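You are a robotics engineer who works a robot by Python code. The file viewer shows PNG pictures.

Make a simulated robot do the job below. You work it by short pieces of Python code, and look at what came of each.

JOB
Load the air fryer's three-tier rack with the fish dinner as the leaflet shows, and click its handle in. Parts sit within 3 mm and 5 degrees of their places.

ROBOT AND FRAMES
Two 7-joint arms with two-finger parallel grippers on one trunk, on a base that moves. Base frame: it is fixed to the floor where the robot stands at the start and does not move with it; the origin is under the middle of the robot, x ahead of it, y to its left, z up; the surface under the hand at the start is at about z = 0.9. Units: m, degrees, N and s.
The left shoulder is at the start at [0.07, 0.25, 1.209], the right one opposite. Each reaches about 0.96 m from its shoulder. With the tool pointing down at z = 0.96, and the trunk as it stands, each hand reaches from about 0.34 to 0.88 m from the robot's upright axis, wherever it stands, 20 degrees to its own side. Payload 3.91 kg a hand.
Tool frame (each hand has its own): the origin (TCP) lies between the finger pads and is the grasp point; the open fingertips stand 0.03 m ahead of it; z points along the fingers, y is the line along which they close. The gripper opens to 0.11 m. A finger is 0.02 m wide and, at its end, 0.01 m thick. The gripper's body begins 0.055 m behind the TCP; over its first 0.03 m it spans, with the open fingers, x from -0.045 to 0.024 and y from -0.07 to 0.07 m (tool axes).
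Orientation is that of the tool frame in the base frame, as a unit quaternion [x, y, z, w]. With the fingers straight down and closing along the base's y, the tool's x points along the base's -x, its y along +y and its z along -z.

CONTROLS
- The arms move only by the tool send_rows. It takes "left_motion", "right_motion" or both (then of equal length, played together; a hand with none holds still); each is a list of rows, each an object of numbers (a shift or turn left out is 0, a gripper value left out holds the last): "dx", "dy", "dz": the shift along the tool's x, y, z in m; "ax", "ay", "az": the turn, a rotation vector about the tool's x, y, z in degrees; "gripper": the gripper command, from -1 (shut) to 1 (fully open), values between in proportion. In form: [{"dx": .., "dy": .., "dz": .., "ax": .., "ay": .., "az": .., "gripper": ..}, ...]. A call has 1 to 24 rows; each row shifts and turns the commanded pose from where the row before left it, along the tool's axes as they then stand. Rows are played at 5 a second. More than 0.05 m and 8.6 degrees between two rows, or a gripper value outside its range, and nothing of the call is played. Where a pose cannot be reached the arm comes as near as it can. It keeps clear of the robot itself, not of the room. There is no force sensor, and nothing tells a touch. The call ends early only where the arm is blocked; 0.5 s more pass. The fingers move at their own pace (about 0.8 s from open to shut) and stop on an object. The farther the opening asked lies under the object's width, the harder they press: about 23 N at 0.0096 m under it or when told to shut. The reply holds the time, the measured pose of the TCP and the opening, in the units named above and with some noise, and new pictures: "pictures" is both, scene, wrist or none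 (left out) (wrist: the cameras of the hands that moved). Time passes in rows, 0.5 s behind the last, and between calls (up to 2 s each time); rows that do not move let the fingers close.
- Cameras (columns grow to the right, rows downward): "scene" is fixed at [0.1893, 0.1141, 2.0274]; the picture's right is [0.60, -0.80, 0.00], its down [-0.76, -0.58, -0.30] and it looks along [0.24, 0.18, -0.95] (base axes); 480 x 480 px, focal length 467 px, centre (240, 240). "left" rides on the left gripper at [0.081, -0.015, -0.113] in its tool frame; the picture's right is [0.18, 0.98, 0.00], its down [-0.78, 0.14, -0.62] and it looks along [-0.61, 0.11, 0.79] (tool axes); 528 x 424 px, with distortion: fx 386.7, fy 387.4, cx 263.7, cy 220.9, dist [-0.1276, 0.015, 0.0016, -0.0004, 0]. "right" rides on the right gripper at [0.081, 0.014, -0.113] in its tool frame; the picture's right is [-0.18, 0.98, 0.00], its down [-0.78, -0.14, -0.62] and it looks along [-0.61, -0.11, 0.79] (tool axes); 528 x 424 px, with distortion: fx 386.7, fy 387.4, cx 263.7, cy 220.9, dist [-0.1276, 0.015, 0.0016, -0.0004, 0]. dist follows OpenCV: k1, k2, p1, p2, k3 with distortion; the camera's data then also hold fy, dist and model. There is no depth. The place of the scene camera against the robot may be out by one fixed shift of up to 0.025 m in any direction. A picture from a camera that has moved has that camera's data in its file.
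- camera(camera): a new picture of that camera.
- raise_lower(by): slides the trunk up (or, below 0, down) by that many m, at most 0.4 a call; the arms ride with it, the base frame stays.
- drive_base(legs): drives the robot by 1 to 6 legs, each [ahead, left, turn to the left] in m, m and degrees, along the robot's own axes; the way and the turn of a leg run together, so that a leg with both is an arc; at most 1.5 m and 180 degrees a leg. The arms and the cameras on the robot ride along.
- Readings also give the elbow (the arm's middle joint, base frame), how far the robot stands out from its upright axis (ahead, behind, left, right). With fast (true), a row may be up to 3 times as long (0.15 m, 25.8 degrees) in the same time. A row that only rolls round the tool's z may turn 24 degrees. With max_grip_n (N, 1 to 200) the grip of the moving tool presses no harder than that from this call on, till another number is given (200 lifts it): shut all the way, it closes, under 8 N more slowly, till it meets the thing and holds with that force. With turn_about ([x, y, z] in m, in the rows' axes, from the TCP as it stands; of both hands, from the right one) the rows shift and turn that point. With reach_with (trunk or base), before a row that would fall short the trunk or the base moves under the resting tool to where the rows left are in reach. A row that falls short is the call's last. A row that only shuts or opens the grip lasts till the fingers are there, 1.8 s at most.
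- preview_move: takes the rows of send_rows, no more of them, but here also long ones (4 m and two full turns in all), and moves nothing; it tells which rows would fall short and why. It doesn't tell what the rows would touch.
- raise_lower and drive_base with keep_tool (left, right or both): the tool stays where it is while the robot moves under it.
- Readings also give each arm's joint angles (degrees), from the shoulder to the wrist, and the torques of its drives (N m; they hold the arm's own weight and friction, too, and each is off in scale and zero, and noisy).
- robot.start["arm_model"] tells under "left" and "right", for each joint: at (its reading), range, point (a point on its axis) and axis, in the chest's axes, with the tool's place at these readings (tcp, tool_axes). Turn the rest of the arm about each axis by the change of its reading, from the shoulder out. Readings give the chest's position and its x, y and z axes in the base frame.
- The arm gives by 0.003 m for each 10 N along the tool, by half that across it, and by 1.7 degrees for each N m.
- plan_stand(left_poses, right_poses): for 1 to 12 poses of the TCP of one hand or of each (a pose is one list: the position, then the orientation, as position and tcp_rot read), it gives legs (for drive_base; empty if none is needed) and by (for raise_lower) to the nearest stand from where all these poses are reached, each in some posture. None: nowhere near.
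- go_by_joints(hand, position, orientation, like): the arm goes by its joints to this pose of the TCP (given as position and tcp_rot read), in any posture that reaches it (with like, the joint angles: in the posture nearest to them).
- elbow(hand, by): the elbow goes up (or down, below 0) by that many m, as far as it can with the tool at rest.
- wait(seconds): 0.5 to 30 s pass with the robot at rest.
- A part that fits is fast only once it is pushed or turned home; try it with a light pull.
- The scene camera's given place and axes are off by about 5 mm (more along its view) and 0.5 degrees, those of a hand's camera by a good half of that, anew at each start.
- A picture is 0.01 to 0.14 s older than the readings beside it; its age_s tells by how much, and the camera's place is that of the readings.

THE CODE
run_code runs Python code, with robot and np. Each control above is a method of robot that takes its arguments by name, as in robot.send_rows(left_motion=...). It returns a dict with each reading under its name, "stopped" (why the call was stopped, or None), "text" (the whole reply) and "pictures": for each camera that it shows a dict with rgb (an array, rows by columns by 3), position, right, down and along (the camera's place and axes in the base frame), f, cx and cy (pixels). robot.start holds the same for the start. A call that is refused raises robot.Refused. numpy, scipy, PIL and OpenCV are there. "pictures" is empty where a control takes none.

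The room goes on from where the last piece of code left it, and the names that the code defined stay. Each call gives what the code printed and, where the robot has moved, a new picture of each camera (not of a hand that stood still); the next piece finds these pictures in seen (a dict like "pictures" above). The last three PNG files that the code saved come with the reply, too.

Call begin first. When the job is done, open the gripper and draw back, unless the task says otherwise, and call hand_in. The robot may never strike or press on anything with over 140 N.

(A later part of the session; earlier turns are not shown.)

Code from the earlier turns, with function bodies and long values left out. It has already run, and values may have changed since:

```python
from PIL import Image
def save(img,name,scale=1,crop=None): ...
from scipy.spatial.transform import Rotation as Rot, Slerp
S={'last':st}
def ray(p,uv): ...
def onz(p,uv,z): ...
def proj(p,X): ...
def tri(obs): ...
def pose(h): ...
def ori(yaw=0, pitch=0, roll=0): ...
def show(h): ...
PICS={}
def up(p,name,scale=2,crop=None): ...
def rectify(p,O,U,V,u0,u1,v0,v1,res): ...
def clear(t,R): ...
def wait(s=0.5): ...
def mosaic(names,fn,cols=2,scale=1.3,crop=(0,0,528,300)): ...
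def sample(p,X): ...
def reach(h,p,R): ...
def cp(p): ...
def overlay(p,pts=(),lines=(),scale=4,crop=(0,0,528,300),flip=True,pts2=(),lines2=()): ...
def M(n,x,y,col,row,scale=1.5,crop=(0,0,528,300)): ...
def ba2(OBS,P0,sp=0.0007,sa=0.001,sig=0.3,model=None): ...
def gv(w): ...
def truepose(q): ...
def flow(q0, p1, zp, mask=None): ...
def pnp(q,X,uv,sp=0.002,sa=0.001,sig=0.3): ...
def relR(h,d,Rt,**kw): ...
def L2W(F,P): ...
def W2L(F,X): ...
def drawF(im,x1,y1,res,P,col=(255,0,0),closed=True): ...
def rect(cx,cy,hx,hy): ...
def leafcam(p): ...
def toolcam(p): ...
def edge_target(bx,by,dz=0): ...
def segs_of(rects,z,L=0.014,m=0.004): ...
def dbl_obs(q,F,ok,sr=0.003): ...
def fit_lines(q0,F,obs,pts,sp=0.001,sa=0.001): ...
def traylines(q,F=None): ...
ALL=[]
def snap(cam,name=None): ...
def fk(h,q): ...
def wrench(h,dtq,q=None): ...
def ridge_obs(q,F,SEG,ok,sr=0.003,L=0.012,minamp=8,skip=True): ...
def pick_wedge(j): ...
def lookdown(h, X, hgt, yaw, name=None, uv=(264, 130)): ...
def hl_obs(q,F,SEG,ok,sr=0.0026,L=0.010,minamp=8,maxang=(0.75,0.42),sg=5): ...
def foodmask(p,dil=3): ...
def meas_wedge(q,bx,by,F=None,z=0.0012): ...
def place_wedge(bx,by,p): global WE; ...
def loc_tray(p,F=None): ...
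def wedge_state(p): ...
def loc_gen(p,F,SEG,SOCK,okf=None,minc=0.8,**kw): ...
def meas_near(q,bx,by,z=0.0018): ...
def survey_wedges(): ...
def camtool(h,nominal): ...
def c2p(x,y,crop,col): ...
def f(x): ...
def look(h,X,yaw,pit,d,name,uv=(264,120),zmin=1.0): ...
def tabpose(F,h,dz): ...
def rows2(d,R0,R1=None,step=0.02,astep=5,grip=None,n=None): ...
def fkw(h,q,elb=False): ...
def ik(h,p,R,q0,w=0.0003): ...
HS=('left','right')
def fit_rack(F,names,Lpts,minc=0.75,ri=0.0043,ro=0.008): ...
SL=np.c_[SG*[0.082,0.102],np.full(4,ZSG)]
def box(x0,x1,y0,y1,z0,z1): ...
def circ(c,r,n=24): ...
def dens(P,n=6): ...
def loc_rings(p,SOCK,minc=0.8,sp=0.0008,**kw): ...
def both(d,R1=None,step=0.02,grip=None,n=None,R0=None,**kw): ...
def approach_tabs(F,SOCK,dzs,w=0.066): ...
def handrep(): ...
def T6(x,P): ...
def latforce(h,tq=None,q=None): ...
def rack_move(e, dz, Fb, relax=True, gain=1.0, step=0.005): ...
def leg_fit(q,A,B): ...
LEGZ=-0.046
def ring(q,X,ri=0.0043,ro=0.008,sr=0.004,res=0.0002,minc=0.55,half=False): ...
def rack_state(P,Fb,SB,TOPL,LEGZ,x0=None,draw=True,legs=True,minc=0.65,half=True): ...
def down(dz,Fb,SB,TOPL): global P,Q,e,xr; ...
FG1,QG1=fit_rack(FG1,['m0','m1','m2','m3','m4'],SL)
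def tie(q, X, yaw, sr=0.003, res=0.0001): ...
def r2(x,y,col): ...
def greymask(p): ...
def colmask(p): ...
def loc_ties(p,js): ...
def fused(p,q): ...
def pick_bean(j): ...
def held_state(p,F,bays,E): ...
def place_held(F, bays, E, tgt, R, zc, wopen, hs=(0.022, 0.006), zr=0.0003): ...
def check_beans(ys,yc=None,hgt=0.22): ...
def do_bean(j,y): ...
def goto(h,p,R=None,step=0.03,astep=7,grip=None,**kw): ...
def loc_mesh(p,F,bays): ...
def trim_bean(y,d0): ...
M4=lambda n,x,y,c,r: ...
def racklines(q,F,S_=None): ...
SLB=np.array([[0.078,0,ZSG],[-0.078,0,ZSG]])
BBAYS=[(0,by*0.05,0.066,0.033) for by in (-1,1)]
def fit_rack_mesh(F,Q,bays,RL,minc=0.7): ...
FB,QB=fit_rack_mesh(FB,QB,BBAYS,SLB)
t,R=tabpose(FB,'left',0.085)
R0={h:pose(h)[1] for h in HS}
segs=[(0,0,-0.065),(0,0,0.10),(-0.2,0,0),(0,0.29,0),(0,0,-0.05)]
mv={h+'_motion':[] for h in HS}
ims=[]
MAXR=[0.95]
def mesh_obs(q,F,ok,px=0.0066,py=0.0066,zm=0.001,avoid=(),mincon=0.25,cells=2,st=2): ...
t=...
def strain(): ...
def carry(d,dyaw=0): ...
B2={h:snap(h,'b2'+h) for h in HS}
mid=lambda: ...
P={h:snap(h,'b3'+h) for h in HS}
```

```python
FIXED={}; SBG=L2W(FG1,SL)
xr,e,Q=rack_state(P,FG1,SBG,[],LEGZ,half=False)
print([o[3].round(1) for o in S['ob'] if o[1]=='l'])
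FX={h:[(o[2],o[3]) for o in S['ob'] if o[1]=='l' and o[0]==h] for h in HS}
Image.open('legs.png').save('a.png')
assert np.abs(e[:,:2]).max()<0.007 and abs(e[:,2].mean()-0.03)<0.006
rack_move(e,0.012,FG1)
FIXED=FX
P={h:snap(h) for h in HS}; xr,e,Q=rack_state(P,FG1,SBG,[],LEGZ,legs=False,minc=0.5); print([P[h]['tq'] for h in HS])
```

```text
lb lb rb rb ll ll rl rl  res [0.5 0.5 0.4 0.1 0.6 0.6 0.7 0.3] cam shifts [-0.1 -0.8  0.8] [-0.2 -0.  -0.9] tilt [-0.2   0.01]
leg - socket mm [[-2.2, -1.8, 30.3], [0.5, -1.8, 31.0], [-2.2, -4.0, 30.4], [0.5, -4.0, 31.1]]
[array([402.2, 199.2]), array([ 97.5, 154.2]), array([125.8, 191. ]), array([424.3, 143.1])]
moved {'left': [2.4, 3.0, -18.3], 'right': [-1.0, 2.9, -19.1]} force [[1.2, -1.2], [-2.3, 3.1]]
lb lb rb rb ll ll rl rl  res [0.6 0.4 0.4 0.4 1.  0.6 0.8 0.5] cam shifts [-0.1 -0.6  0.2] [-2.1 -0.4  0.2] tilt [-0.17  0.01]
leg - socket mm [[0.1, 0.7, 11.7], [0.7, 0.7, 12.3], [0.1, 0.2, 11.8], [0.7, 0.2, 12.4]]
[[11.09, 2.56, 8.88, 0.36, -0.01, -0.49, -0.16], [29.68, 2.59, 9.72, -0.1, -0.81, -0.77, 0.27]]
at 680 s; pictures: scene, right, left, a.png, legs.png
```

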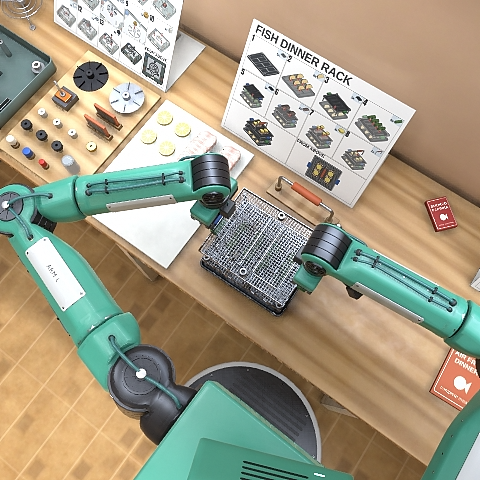

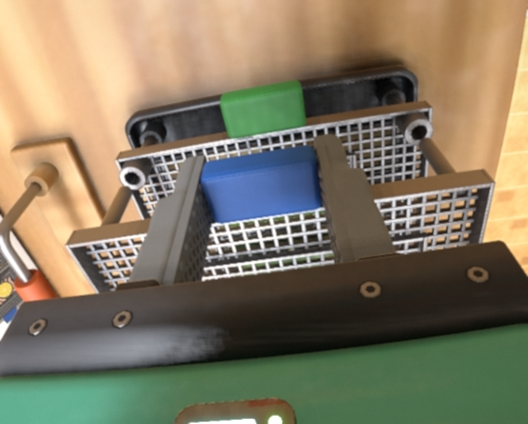

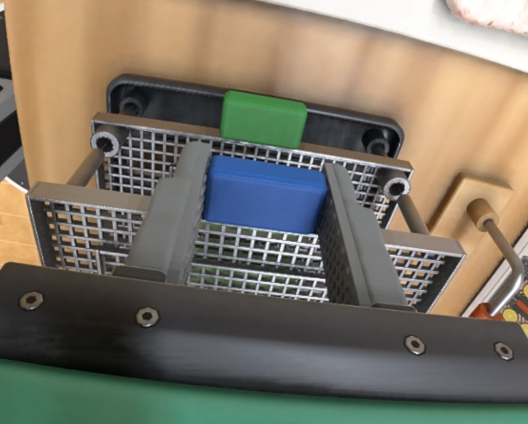

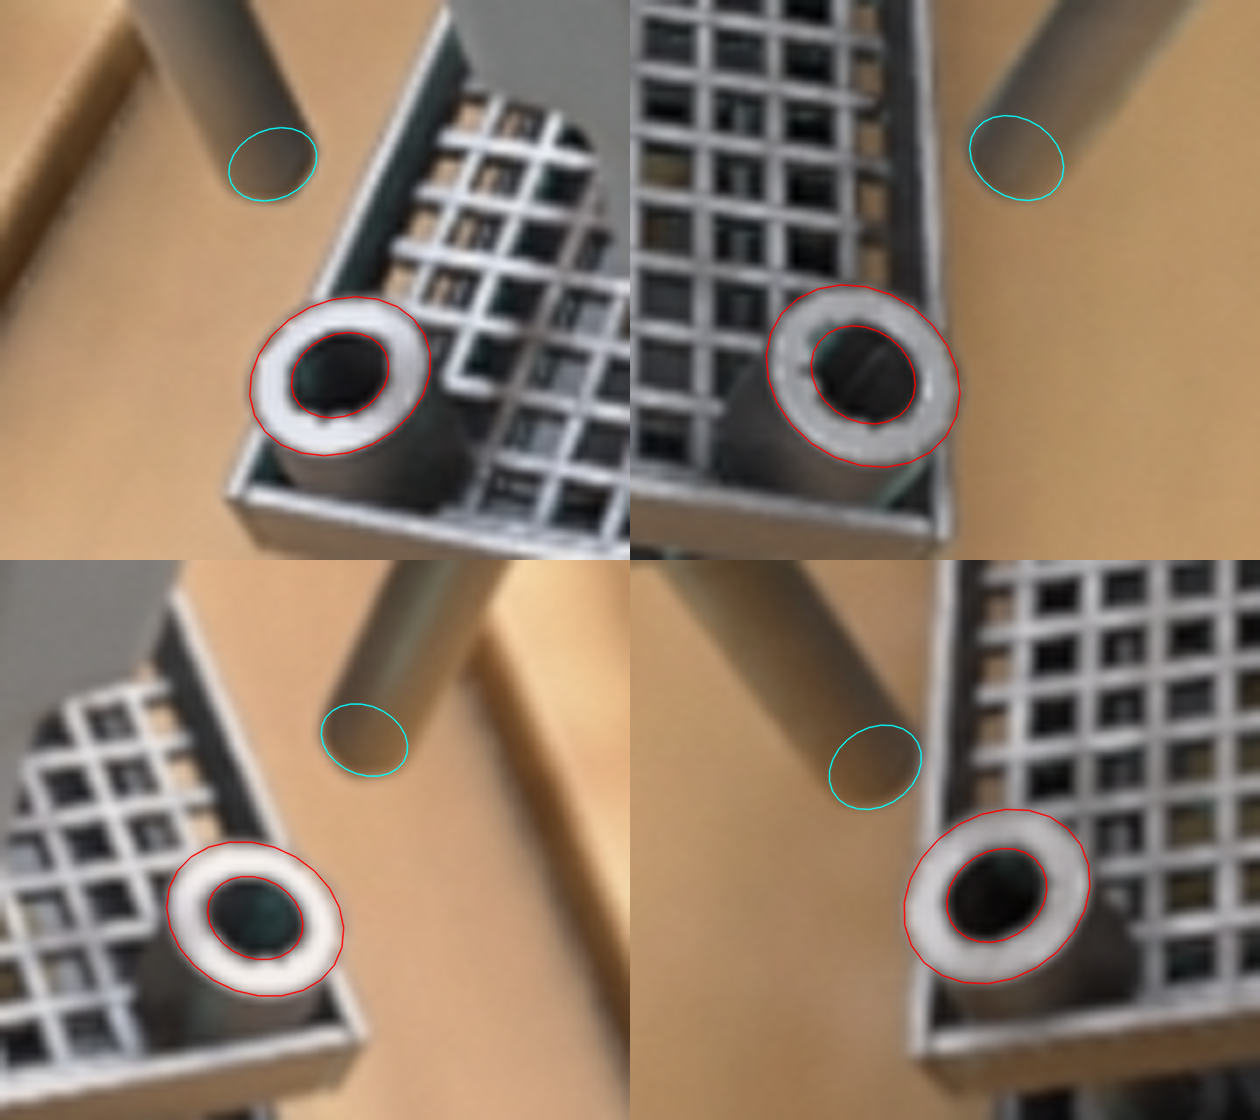

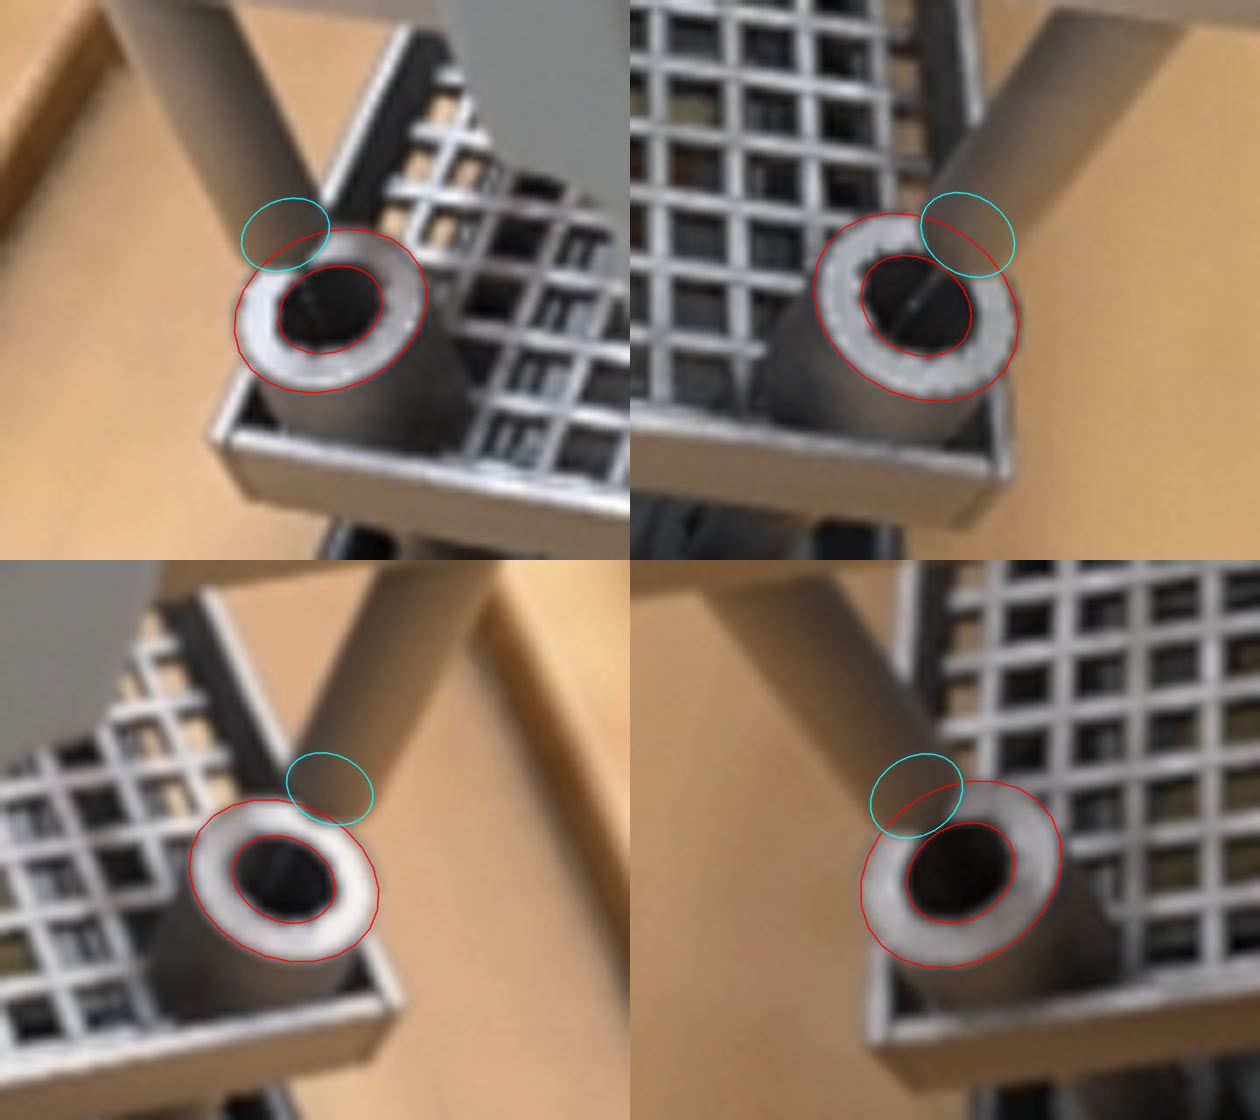

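```python
import inspect
rack_move(e,0.002,FG1,gain=0.8,step=0.003)
P={h:snap(h) for h in HS}; xr,e,Q=rack_state(P,FG1,SBG,[],LEGZ,legs=False,minc=0.4)
print(np.round(e*1000,1) if np.abs(e).max()<0.5 else e)
for h in HS: show(h)
```

```text
moved {'left': [-0.0, -0.4, -9.7], 'right': [-0.6, -0.4, -10.4]} force [[0.5, 1.9], [-0.6, -0.6]]
lb lb rb rb ll ll rl rl  res [0.5 0.3 0.6 0.4 1.  0.8 1.6 0.6] cam shifts [-0.7 -1.1 -0.3] [-1.2  0.   0. ] tilt [0.04 0.17]
leg - socket mm [[0.9, -1.4, 1.8], [-0.2, -1.4, 1.6], [0.9, -0.5, 2.2], [-0.2, -0.5, 2.1]]
[[ 0.9 -1.4  1.8]
 [-0.2 -1.4  1.6]
 [ 0.9 -0.5  2.2]
 [-0.2 -0.5  2.1]]
left p [0.4348 0.3852 1.0355] yaw,pitch,roll [-87.57   0.32  -0.17] w 0.044 q [75.2, 78.8, -70.6, 126.2, 90.6, -95.5, -40.7]
right p [0.4465 0.1364 1.0355] yaw,pitch,roll [92.43  0.16 -0.  ] w 0.0436 q [90.9, 0.9, -88.4, 98.4, 90.9, -91.2, 5.0]
at 682 s; pictures: scene, right, left, legs.png
```

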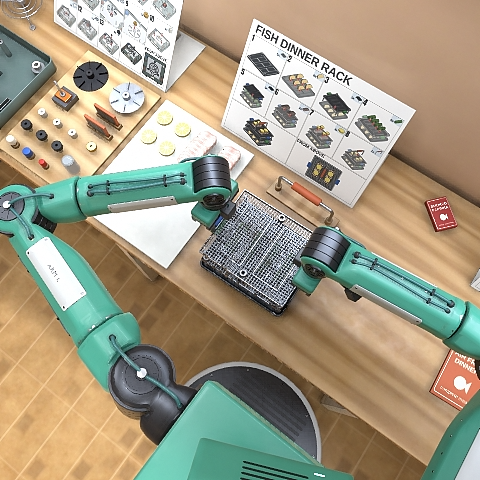

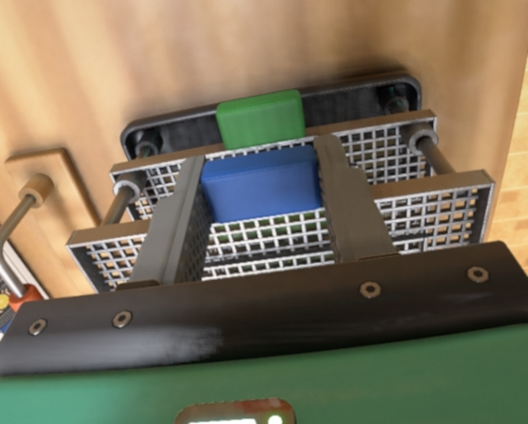

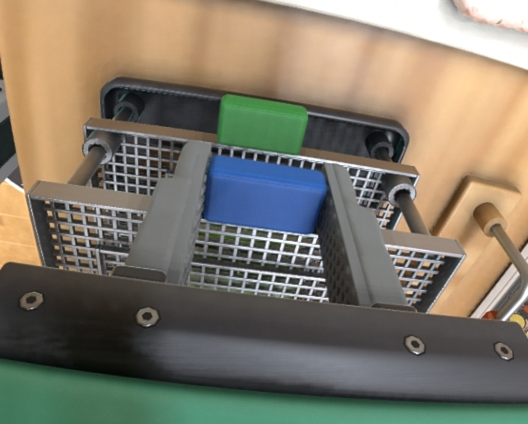

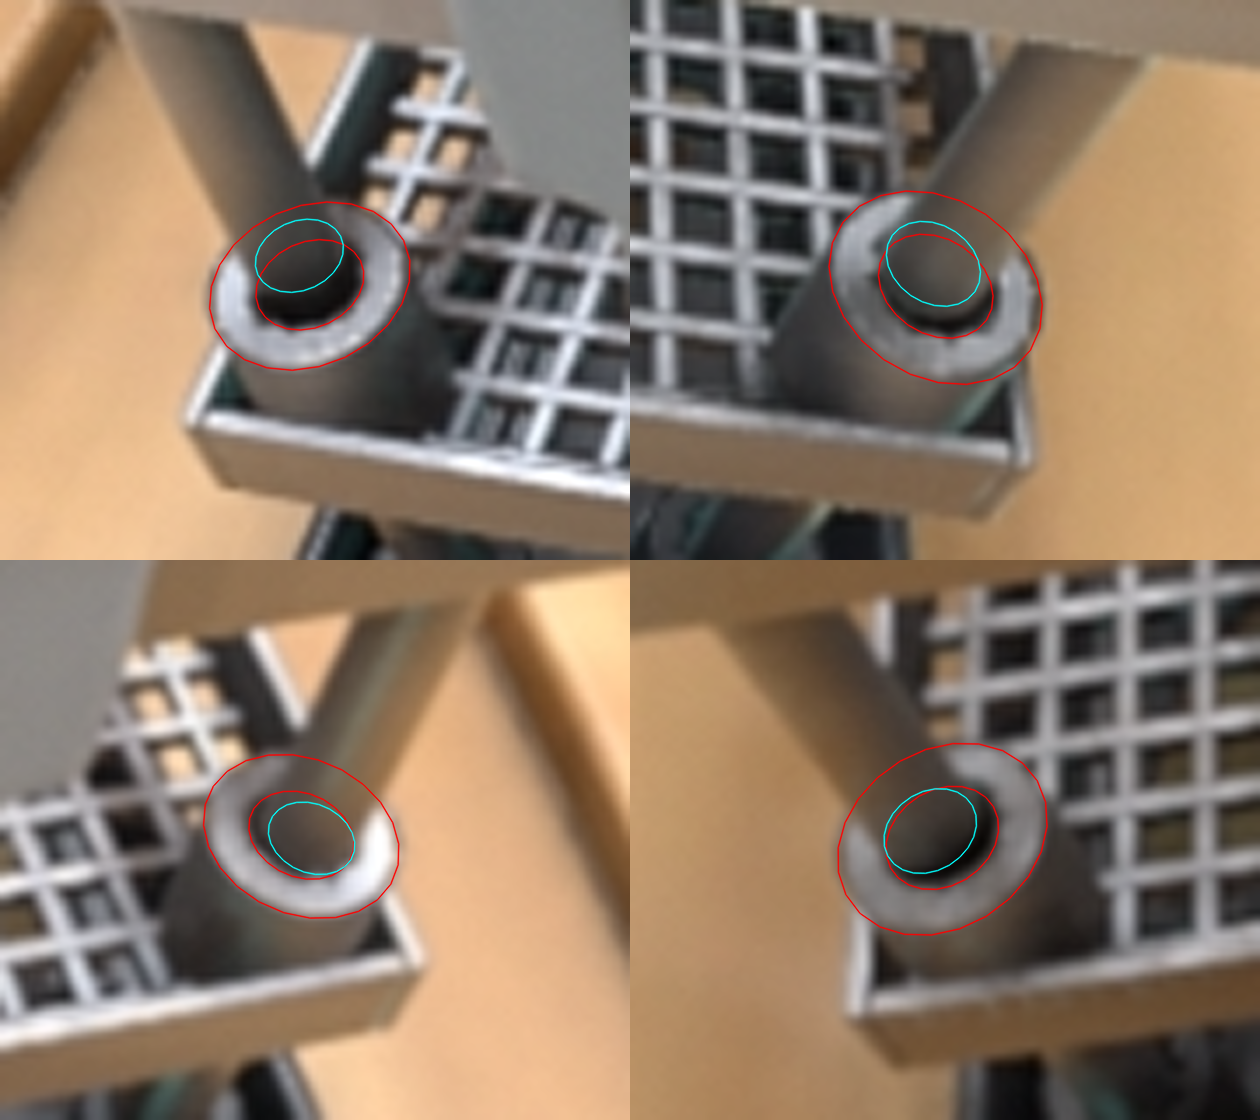

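```python
rack_move(e,0.002,FG1,gain=0.8,step=0.003)
P={h:snap(h) for h in HS}; xr,e,Q=rack_state(P,FG1,SBG,[],LEGZ,legs=False,minc=0.4)
for h in HS: show(h)
```

```text
moved {'left': [-0.9, 0.7, -0.0], 'right': [0.2, 0.8, 0.2]} force [[0.9, 2.4], [-1.0, -0.5]]
lb lb rb rb ll ll rl rl  res [0.4 0.4 0.5 0.3 0.6 0.6 1.5 0.4] cam shifts [-0.4 -1.   1.2] [-1.2 -0.  -0.3] tilt [0.22 0.13]
leg - socket mm [[0.6, -0.8, 2.7], [-0.1, -0.8, 2.0], [0.6, -0.3, 3.1], [-0.1, -0.3, 2.3]]
left p [0.4339 0.3862 1.036 ] yaw,pitch,roll [-87.57   0.24  -0.09] w 0.044 q [75.2, 78.9, -70.5, 126.2, 90.7, -95.6, -40.6]
right p [0.4467 0.1369 1.0357] yaw,pitch,roll [92.51  0.32 -0.01] w 0.0436 q [90.9, 0.9, -88.4, 98.3, 90.9, -91.2, 4.8]
at 683 s; pictures: scene, legs.png
```

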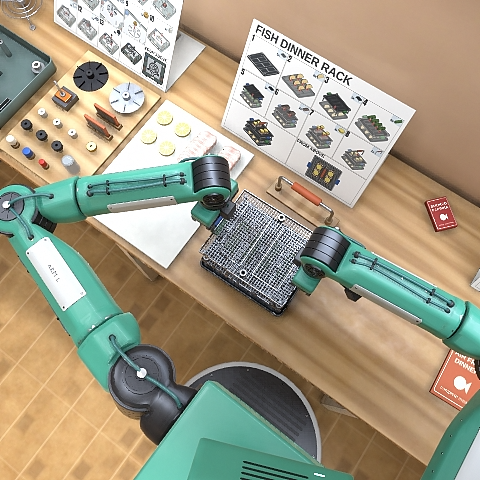

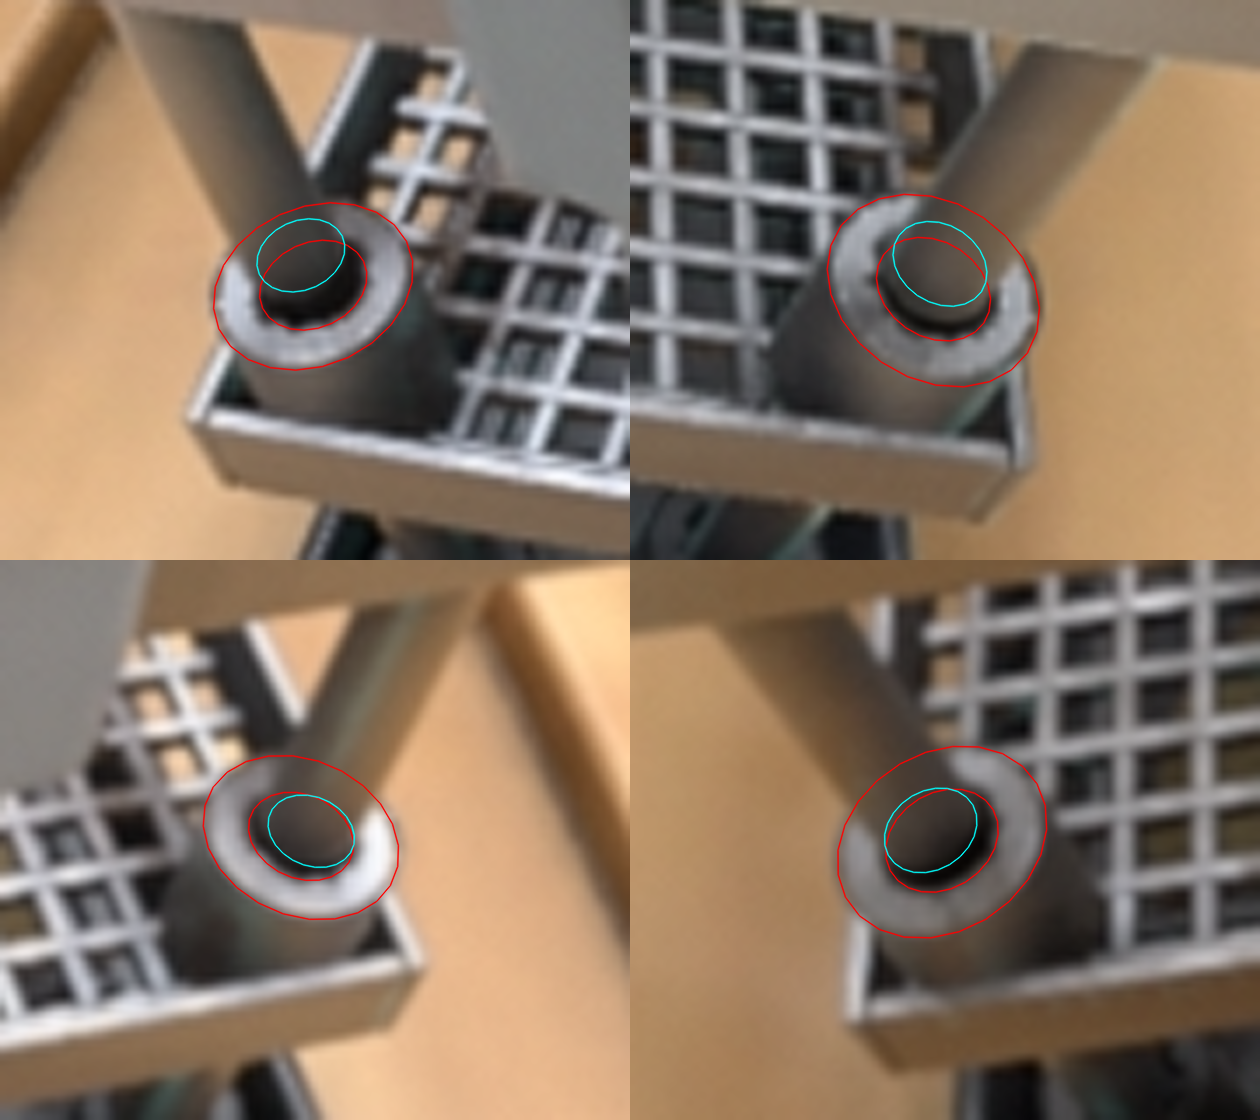

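```python
rack_move(e,0.002,FG1,gain=0.8,step=0.003)
P={h:snap(h) for h in HS}; xr,e,Q=rack_state(P,FG1,SBG,[],LEGZ,legs=False,minc=0.4)
if np.abs(e[:,:2]).max()<0.9:
    r=down(0.005,FG1,SBG,[])
for h in HS: show(h)
```

```text
moved {'left': [-0.5, 0.4, -1.0], 'right': [0.1, 0.5, -0.0]} force [[0.5, 2.5], [-0.3, -2.5]]
lb lb rb rb ll ll rl rl  res [0.4 0.3 0.4 0.2 0.8 0.6 1.4 0.6] cam shifts [-0.5 -0.1 -0.1] [-1.  -0.3 -1.7] tilt [0.28 0.22]
leg - socket mm [[-0.0, 0.6, 2.1], [0.1, 0.6, 1.1], [0.0, 0.6, 2.7], [0.1, 0.6, 1.7]]
lb lb rb rb ll ll rl rl  res [0.4 0.4 0.5 0.4 1.  0.7 1.  0.5] cam shifts [ 0.5 -1.2 -0.1] [-0.6  0.8  0.4] tilt [-0.06  0.19]
leg - socket mm [[-0.4, -0.2, -3.7], [-0.1, -0.2, -3.5], [-0.4, -0.5, -3.1], [-0.1, -0.5, -2.9]]
[[10.3, 2.33, 8.41, 1.03, 0.22, -0.08, -0.06], [31.0, -0.06, 11.62, 0.33, -0.62, 0.48, 0.25]] [np.float64(1.0298), np.float64(1.0289)]
left p [0.4327 0.385  1.0298] yaw,pitch,roll [-87.24   0.56  -0.26] w 0.044 q [74.4, 79.3, -70.8, 126.2, 90.4, -94.5, -40.7]
right p [0.4453 0.1383 1.0289] yaw,pitch,roll [92.92 -0.24  0.09] w 0.0436 q [90.6, 0.6, -88.8, 98.0, 90.6, -91.2, 4.5]
at 686 s; pictures: scene, right, left, legs.png
```

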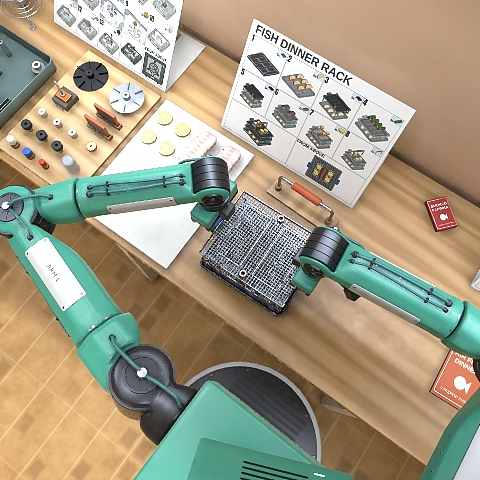

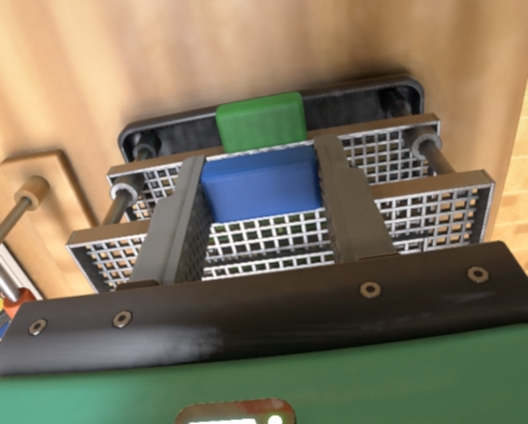

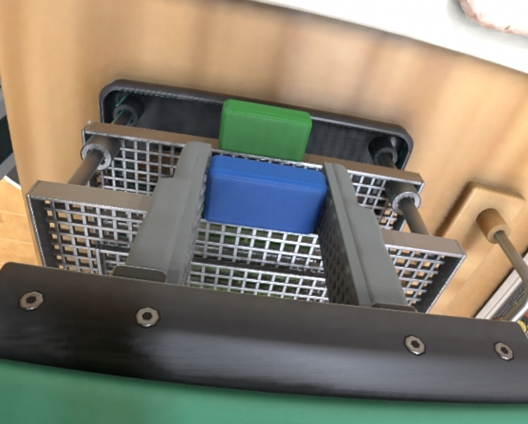

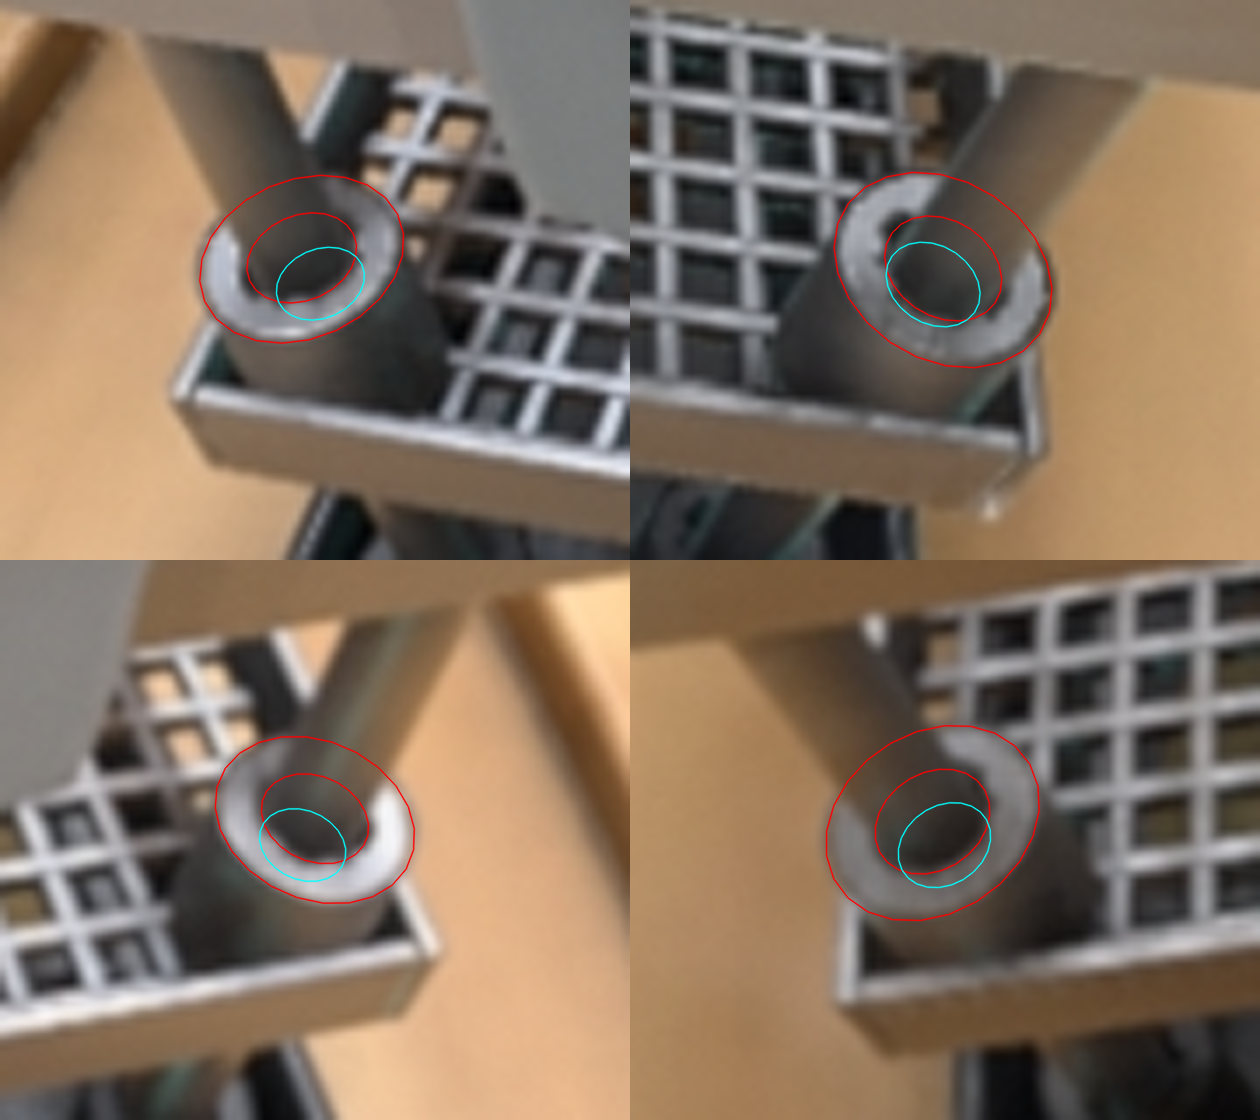

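```python
for i in range(4):
    r=down(0.003,FG1,SBG,[])
print(type(r), len(r) if hasattr(r,'__len__') else None)
```

```text
lb lb rb rb ll ll rl rl  res [0.5 0.4 0.4 0.2 0.8 0.7 1.  0.4] cam shifts [-0.6  0.   1.2] [-0.9 -0.1 -0.7] tilt [-0.05  0.14]
leg - socket mm [[-0.5, 0.3, -6.8], [-0.1, 0.3, -6.6], [-0.5, -0.1, -6.4], [-0.1, -0.1, -6.2]]
[[10.51, 1.64, 8.46, 1.58, 0.64, 0.04, -0.13], [30.26, -0.26, 11.88, 0.13, -1.03, 1.18, 0.32]] [np.float64(1.0266), np.float64(1.0261)]
lb lb rb rb ll ll rl rl  res [0.4 0.5 0.5 0.2 0.8 0.7 0.9 0.3] cam shifts [-0.2  0.4  1. ] [-0.7  0.2 -0.6] tilt [-0.2   0.15]
leg - socket mm [[0.3, -0.9, -9.8], [-0.2, -0.9, -9.1], [0.3, -0.4, -9.3], [-0.2, -0.4, -8.7]]
[[10.7, 2.63, 8.51, 0.7, 0.02, -0.05, 0.02], [31.07, -0.05, 11.25, 1.3, -0.48, 0.47, 0.19]] [np.float64(1.0239), np.float64(1.0252)]
lb lb rb rb ll ll rl rl  res [0.2 0.7 0.7 0.2 0.4 1.1 1.3 0.1] cam shifts [ 0.8  0.2 -0.1] [-0.8 -0.3 -1.4] tilt [-0.35  0.12]
leg - socket mm [[-0.3, -1.0, -12.7], [-0.4, -1.0, -11.4], [-0.3, -0.9, -12.3], [-0.4, -0.9, -11.1]]
[[10.23, 2.99, 8.34, -0.24, -0.39, -0.47, -0.02], [30.14, 1.74, 10.5, 0.72, -0.11, -0.62, 0.15]] [np.float64(1.0211), np.float64(1.0222)]
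lb lb rb rb ll ll rl rl  res [0.3 0.4 0.5 0.1 0.7 0.7 1.2 0.4] cam shifts [-0.5 -0.1 -0.1] [ 0.3  0.3 -1.3] tilt [-0.04  0.14]
leg - socket mm [[0.1, -1.1, -12.9], [-0.4, -1.1, -12.8], [0.1, -0.7, -12.5], [-0.4, -0.7, -12.4]]
[[9.19, 3.06, 6.67, -0.36, -0.62, -0.26, 0.06], [27.52, -0.83, 8.9, 2.56, 0.97, -0.68, 0.14]] [np.float64(1.0224), np.float64(1.0213)]
<class 'NoneType'> None
at 691 s; pictures: scene, right, left, legs.png
```

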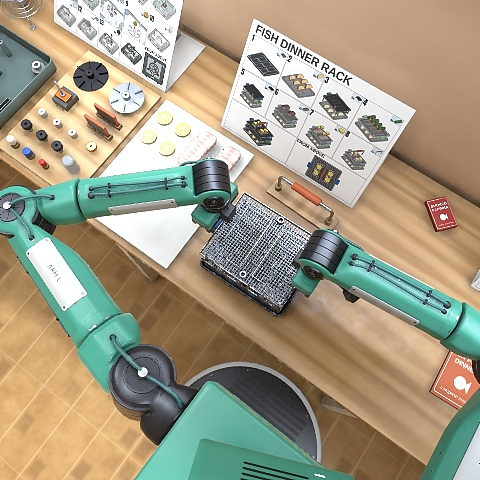

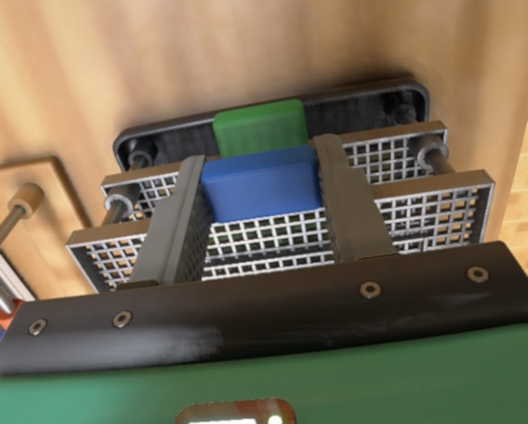

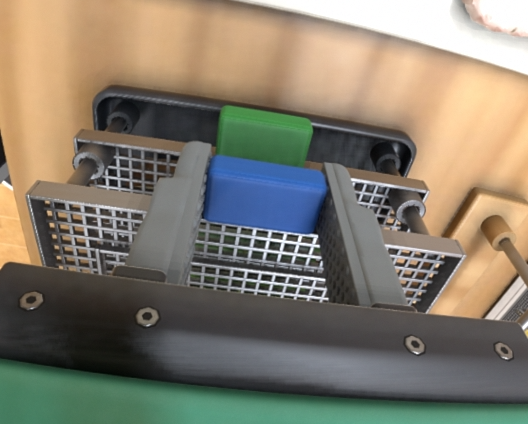

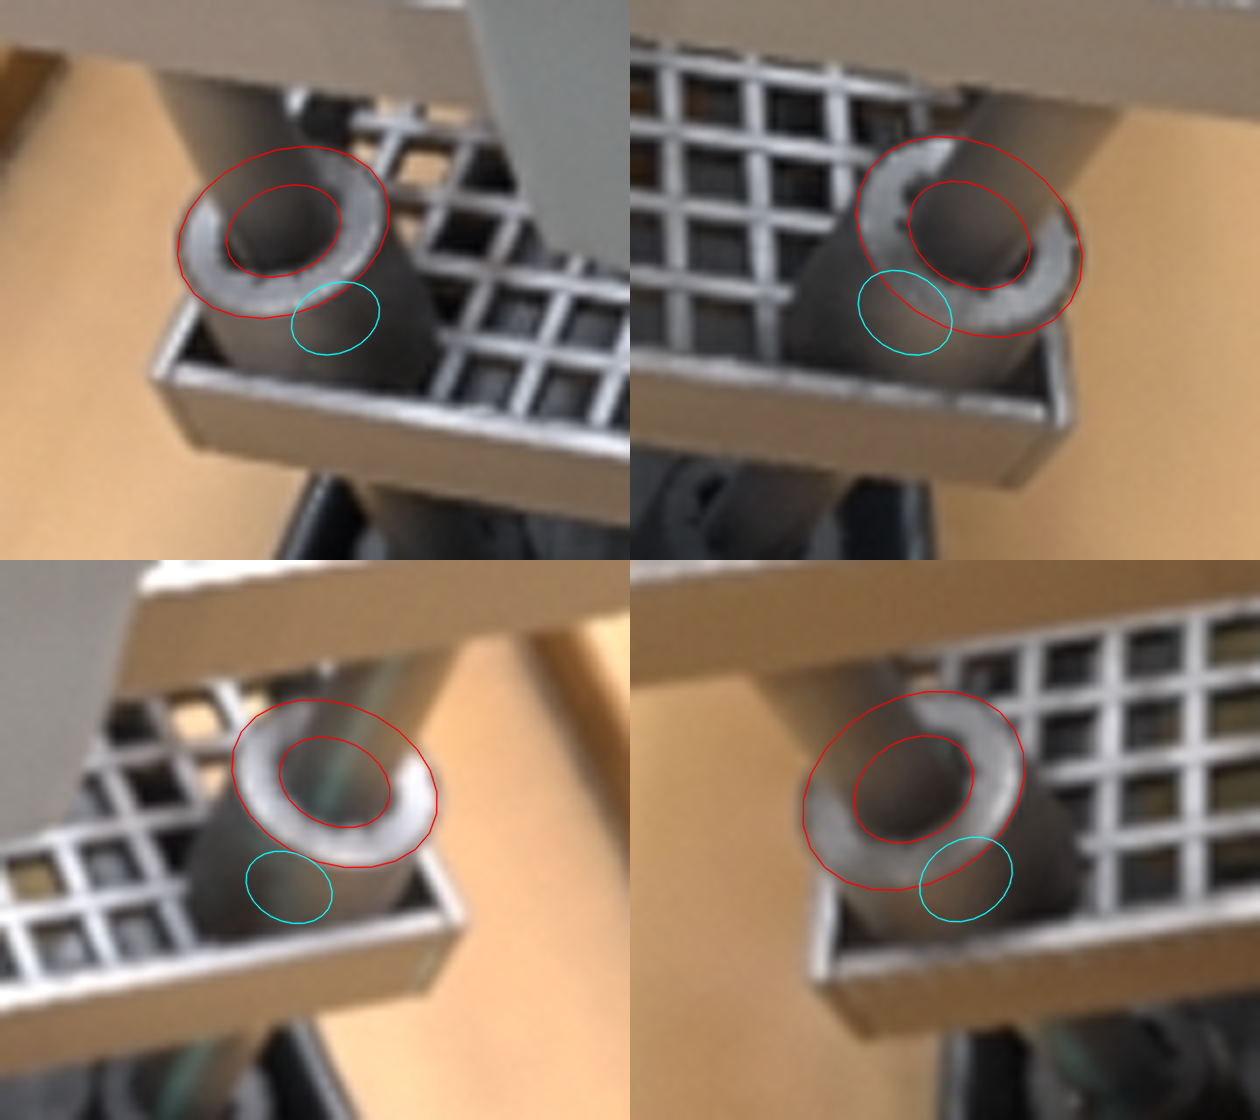

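```python
down(0.002,FG1,SBG,[])
down(0.001,FG1,SBG,[])
P={h:snap(h) for h in HS}; xr,e,Q=rack_state(P,FG1,SBG,[],LEGZ,legs=False,minc=0.4)
print(np.round(xr,4), SL, SLB)
```

```text
lb lb rb rb ll ll rl rl  res [0.3 0.5 0.5 0.1 0.6 0.8 1.5 0.4] cam shifts [-0.5 -0.1 -0.1] [ 0.3  0.3 -1.2] tilt [0.01 0.12]
leg - socket mm [[0.1, -1.1, -12.9], [-0.3, -1.1, -12.9], [0.1, -0.7, -12.5], [-0.3, -0.7, -12.6]]
[[6.3, 2.5, 4.19, 0.66, 0.05, -0.16, 0.03], [26.62, -0.56, 7.52, 1.95, 0.42, -0.49, 0.18]] [np.float64(1.0223), np.float64(1.0211)]
lb lb rb rb ll ll rl rl  res [0.2 0.6 0.6 0.1 0.5 0.9 1.8 0.3] cam shifts [-0.1  0.2 -0.7] [ 0.3  0.3 -1.2] tilt [-0.03  0.12]
leg - socket mm [[0.2, -1.1, -12.9], [-0.3, -1.1, -12.8], [0.2, -0.7, -12.6], [-0.3, -0.7, -12.5]]
[[5.88, 3.45, 3.53, -0.19, -0.51, -0.4, 0.0], [26.12, -0.57, 6.68, 1.98, 0.56, -0.67, 0.14]] [np.float64(1.0223), np.float64(1.0211)]
lb lb rb rb ll ll rl rl  res [0.2 0.6 0.6 0.1 0.5 0.9 1.8 0.3] cam shifts [-0.1  0.2 -0.6] [ 0.3  0.3 -1.2] tilt [-0.03  0.12]
leg - socket mm [[0.2, -1.2, -12.9], [-0.3, -1.2, -12.8], [0.3, -0.7, -12.5], [-0.3, -0.7, -12.5]]
[ 0.4404  0.2597  1.0016 -0.0005  0.0021  0.0522] [[ 0.082  0.102  0.017]
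 [ 0.082 -0.102  0.017]
 [-0.082  0.102  0.017]
 [-0.082 -0.102  0.017]] [[ 0.078  0.     0.017]
 [-0.078  0.     0.017]]
at 693 s; pictures: scene, legs.png
```

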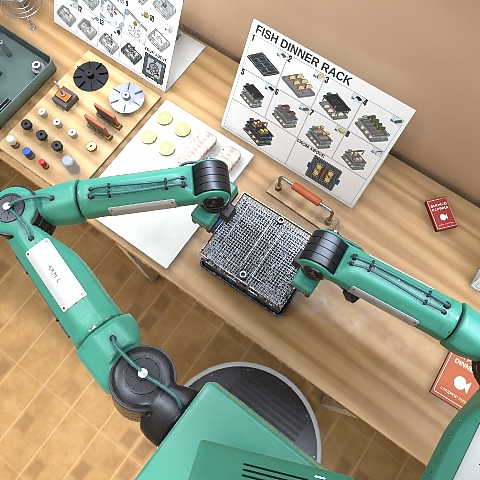

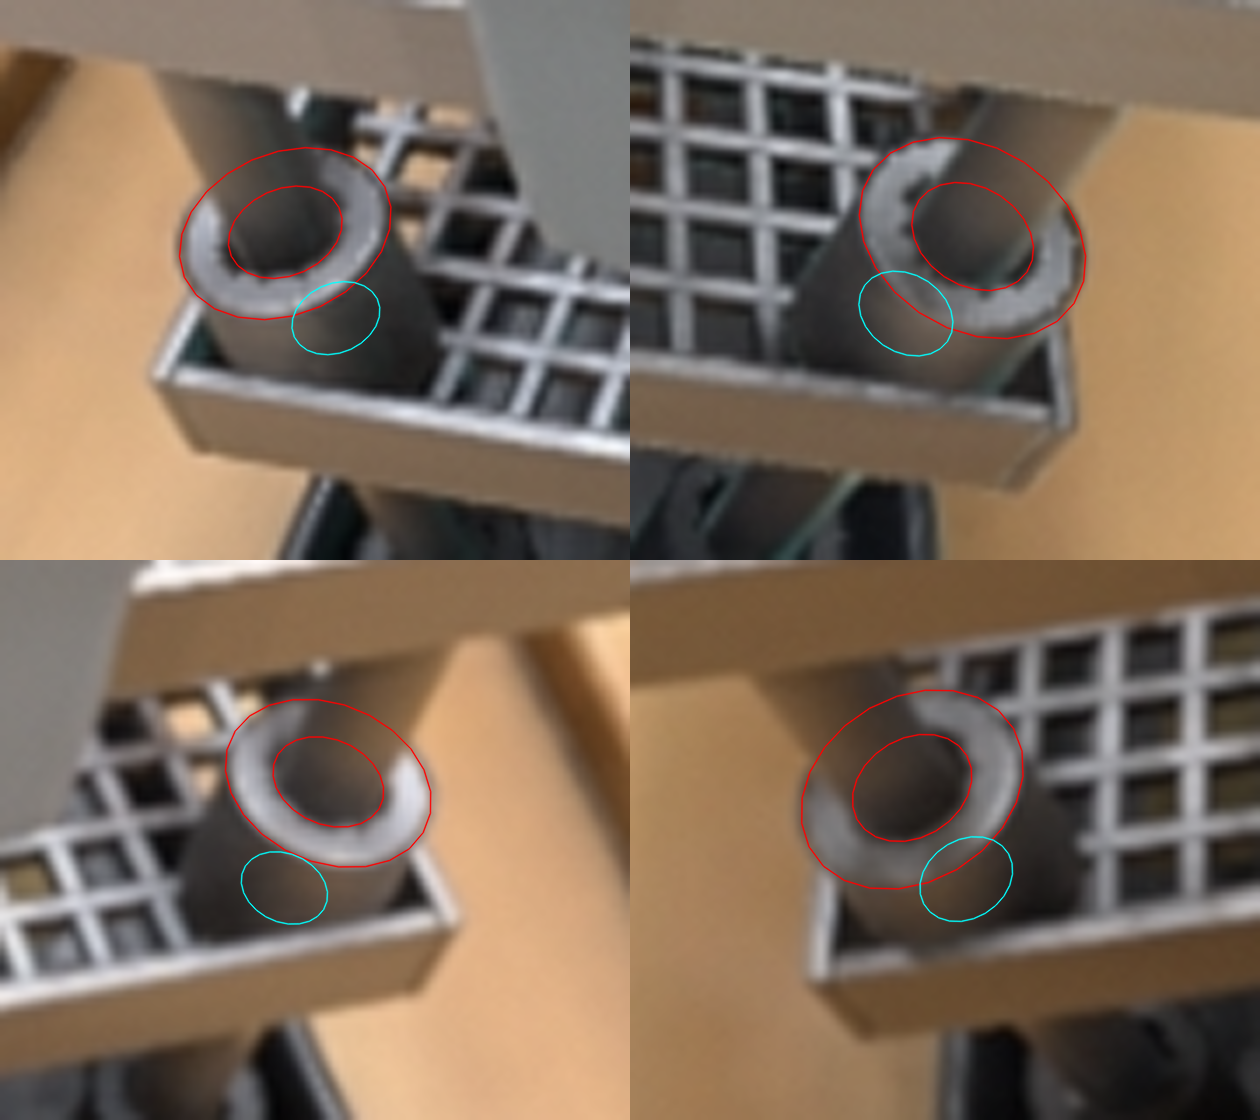

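```python
FB0=[xr[0],xr[1],xr[2],np.degrees(xr[5])]
both({h:(0,0,0.004) for h in HS})
for h in HS: show(h)
both({h:(0,0,0) for h in HS},grip=gv(0.066),n=3)
for h in HS: show(h)
both({h:(0,0,0.02) for h in HS},step=0.01)
both({h:(0,0,0.05) for h in HS},step=0.02)
for h in HS: show(h)
print(FB0)
```

```text
left p [0.433  0.386  1.0223] yaw,pitch,roll [-87.49   0.32  -0.17] w 0.044 q [73.3, 79.3, -71.2, 126.2, 89.1, -93.4, -41.1]
right p [0.4451 0.1376 1.0212] yaw,pitch,roll [92.76  0.24 -0.09] w 0.0436 q [89.6, 0.7, -89.4, 98.2, 89.5, -90.3, 4.8]
left p [0.4345 0.3875 1.0192] yaw,pitch,roll [-87.49   0.4   -0.09] w 0.0658 q [73.1, 79.4, -71.3, 126.2, 88.9, -93.1, -41.1]
right p [0.4447 0.1373 1.0217] yaw,pitch,roll [92.59 -0.17 -0.16] w 0.0659 q [89.8, 0.7, -89.4, 98.4, 89.6, -90.6, 5.0]
left p [0.4331 0.3865 1.089 ] yaw,pitch,roll [-87.49   0.4   -0.09] w 0.0658 q [79.0, 78.0, -65.6, 125.3, 96.3, -102.0, -40.0]
right p [0.4469 0.138  1.091 ] yaw,pitch,roll [92.59 -0.17 -0.16] w 0.0659 q [95.0, 0.4, -84.3, 97.2, 95.4, -95.0, 4.6]
[np.float64(0.440356969644411), np.float64(0.25966112624487303), np.float64(1.0016042512519214), np.float64(2.989227279532962)]
at 697 s; pictures: scene, right, left
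```

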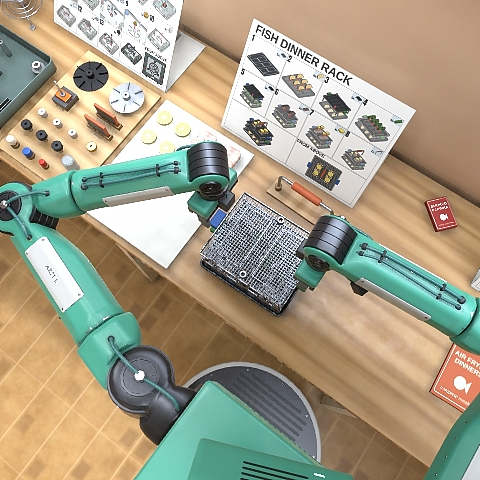

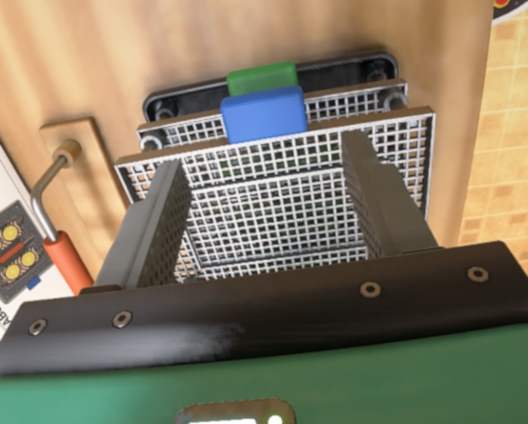

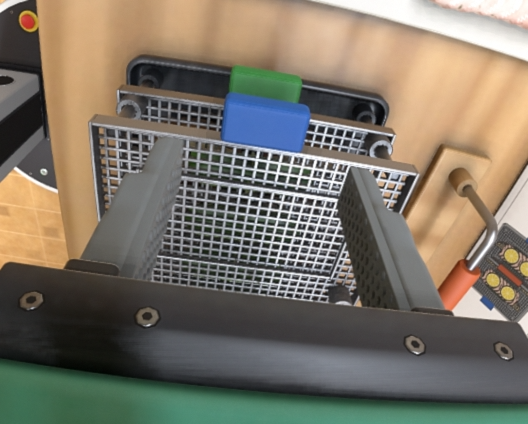

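```python
both({h:(0,0,0.04) for h in HS},step=0.02)
tp=np.array([0.55,-0.2,1.13])
print(reach('right',tp,ori(90,0)))
goto('right',tp,ori(90,0))
show('right')
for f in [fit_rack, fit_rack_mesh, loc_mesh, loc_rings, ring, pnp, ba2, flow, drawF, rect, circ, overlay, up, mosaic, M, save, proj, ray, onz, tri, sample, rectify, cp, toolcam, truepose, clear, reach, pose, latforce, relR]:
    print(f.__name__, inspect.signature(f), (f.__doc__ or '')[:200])
print(list(PICS.keys()))
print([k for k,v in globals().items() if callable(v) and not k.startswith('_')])
```

```text
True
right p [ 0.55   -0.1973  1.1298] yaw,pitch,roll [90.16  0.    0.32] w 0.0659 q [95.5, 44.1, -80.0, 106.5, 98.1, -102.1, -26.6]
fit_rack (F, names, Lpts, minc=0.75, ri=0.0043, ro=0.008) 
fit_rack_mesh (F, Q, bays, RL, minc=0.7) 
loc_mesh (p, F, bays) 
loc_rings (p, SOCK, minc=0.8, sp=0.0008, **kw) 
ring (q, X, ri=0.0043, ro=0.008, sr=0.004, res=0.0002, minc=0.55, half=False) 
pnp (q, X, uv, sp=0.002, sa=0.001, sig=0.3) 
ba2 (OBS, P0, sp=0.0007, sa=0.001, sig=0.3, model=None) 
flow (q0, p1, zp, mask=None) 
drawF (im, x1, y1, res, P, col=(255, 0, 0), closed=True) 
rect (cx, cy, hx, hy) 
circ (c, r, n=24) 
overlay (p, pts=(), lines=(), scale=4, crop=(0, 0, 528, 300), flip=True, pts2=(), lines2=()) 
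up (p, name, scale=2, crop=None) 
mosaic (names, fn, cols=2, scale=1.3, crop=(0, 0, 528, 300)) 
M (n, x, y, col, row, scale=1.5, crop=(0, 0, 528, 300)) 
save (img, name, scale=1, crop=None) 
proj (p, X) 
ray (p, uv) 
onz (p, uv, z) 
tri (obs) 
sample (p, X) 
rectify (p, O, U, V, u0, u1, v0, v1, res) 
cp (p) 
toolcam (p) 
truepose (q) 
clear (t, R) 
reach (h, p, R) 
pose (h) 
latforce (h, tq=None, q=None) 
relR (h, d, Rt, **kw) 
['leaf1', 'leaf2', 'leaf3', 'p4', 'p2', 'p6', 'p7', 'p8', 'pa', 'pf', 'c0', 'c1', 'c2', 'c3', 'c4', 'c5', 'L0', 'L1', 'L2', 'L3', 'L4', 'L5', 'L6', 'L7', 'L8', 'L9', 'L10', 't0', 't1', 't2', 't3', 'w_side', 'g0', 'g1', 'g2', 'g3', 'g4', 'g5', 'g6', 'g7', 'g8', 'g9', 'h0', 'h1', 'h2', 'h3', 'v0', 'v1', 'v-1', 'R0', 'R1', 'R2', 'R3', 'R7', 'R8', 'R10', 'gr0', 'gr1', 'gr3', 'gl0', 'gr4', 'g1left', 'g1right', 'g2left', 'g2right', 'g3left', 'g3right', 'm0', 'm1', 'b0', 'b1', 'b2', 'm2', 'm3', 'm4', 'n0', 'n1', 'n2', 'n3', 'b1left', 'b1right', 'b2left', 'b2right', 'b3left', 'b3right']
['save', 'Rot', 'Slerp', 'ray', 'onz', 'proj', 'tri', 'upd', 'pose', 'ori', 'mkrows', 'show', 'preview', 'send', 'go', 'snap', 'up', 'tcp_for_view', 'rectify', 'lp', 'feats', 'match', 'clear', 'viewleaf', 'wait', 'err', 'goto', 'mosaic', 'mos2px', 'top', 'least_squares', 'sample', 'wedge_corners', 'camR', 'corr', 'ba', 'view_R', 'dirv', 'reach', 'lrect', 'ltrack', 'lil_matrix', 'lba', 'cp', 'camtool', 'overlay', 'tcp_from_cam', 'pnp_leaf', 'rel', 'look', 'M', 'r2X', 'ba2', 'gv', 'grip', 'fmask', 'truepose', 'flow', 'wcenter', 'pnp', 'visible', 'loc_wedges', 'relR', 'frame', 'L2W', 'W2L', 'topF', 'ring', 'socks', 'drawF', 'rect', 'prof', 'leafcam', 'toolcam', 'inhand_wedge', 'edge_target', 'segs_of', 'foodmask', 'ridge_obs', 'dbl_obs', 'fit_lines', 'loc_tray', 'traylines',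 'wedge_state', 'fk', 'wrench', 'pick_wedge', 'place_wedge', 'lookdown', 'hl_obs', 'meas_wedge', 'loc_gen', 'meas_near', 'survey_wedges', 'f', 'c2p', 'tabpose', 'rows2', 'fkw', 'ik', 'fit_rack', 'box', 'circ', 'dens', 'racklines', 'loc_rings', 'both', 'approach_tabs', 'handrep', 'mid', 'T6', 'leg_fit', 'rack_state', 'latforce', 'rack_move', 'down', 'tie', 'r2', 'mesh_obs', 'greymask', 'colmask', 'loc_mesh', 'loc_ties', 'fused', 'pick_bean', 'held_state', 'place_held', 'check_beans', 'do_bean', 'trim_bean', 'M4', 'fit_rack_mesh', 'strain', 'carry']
at 702 s; pictures: scene, right, left
```

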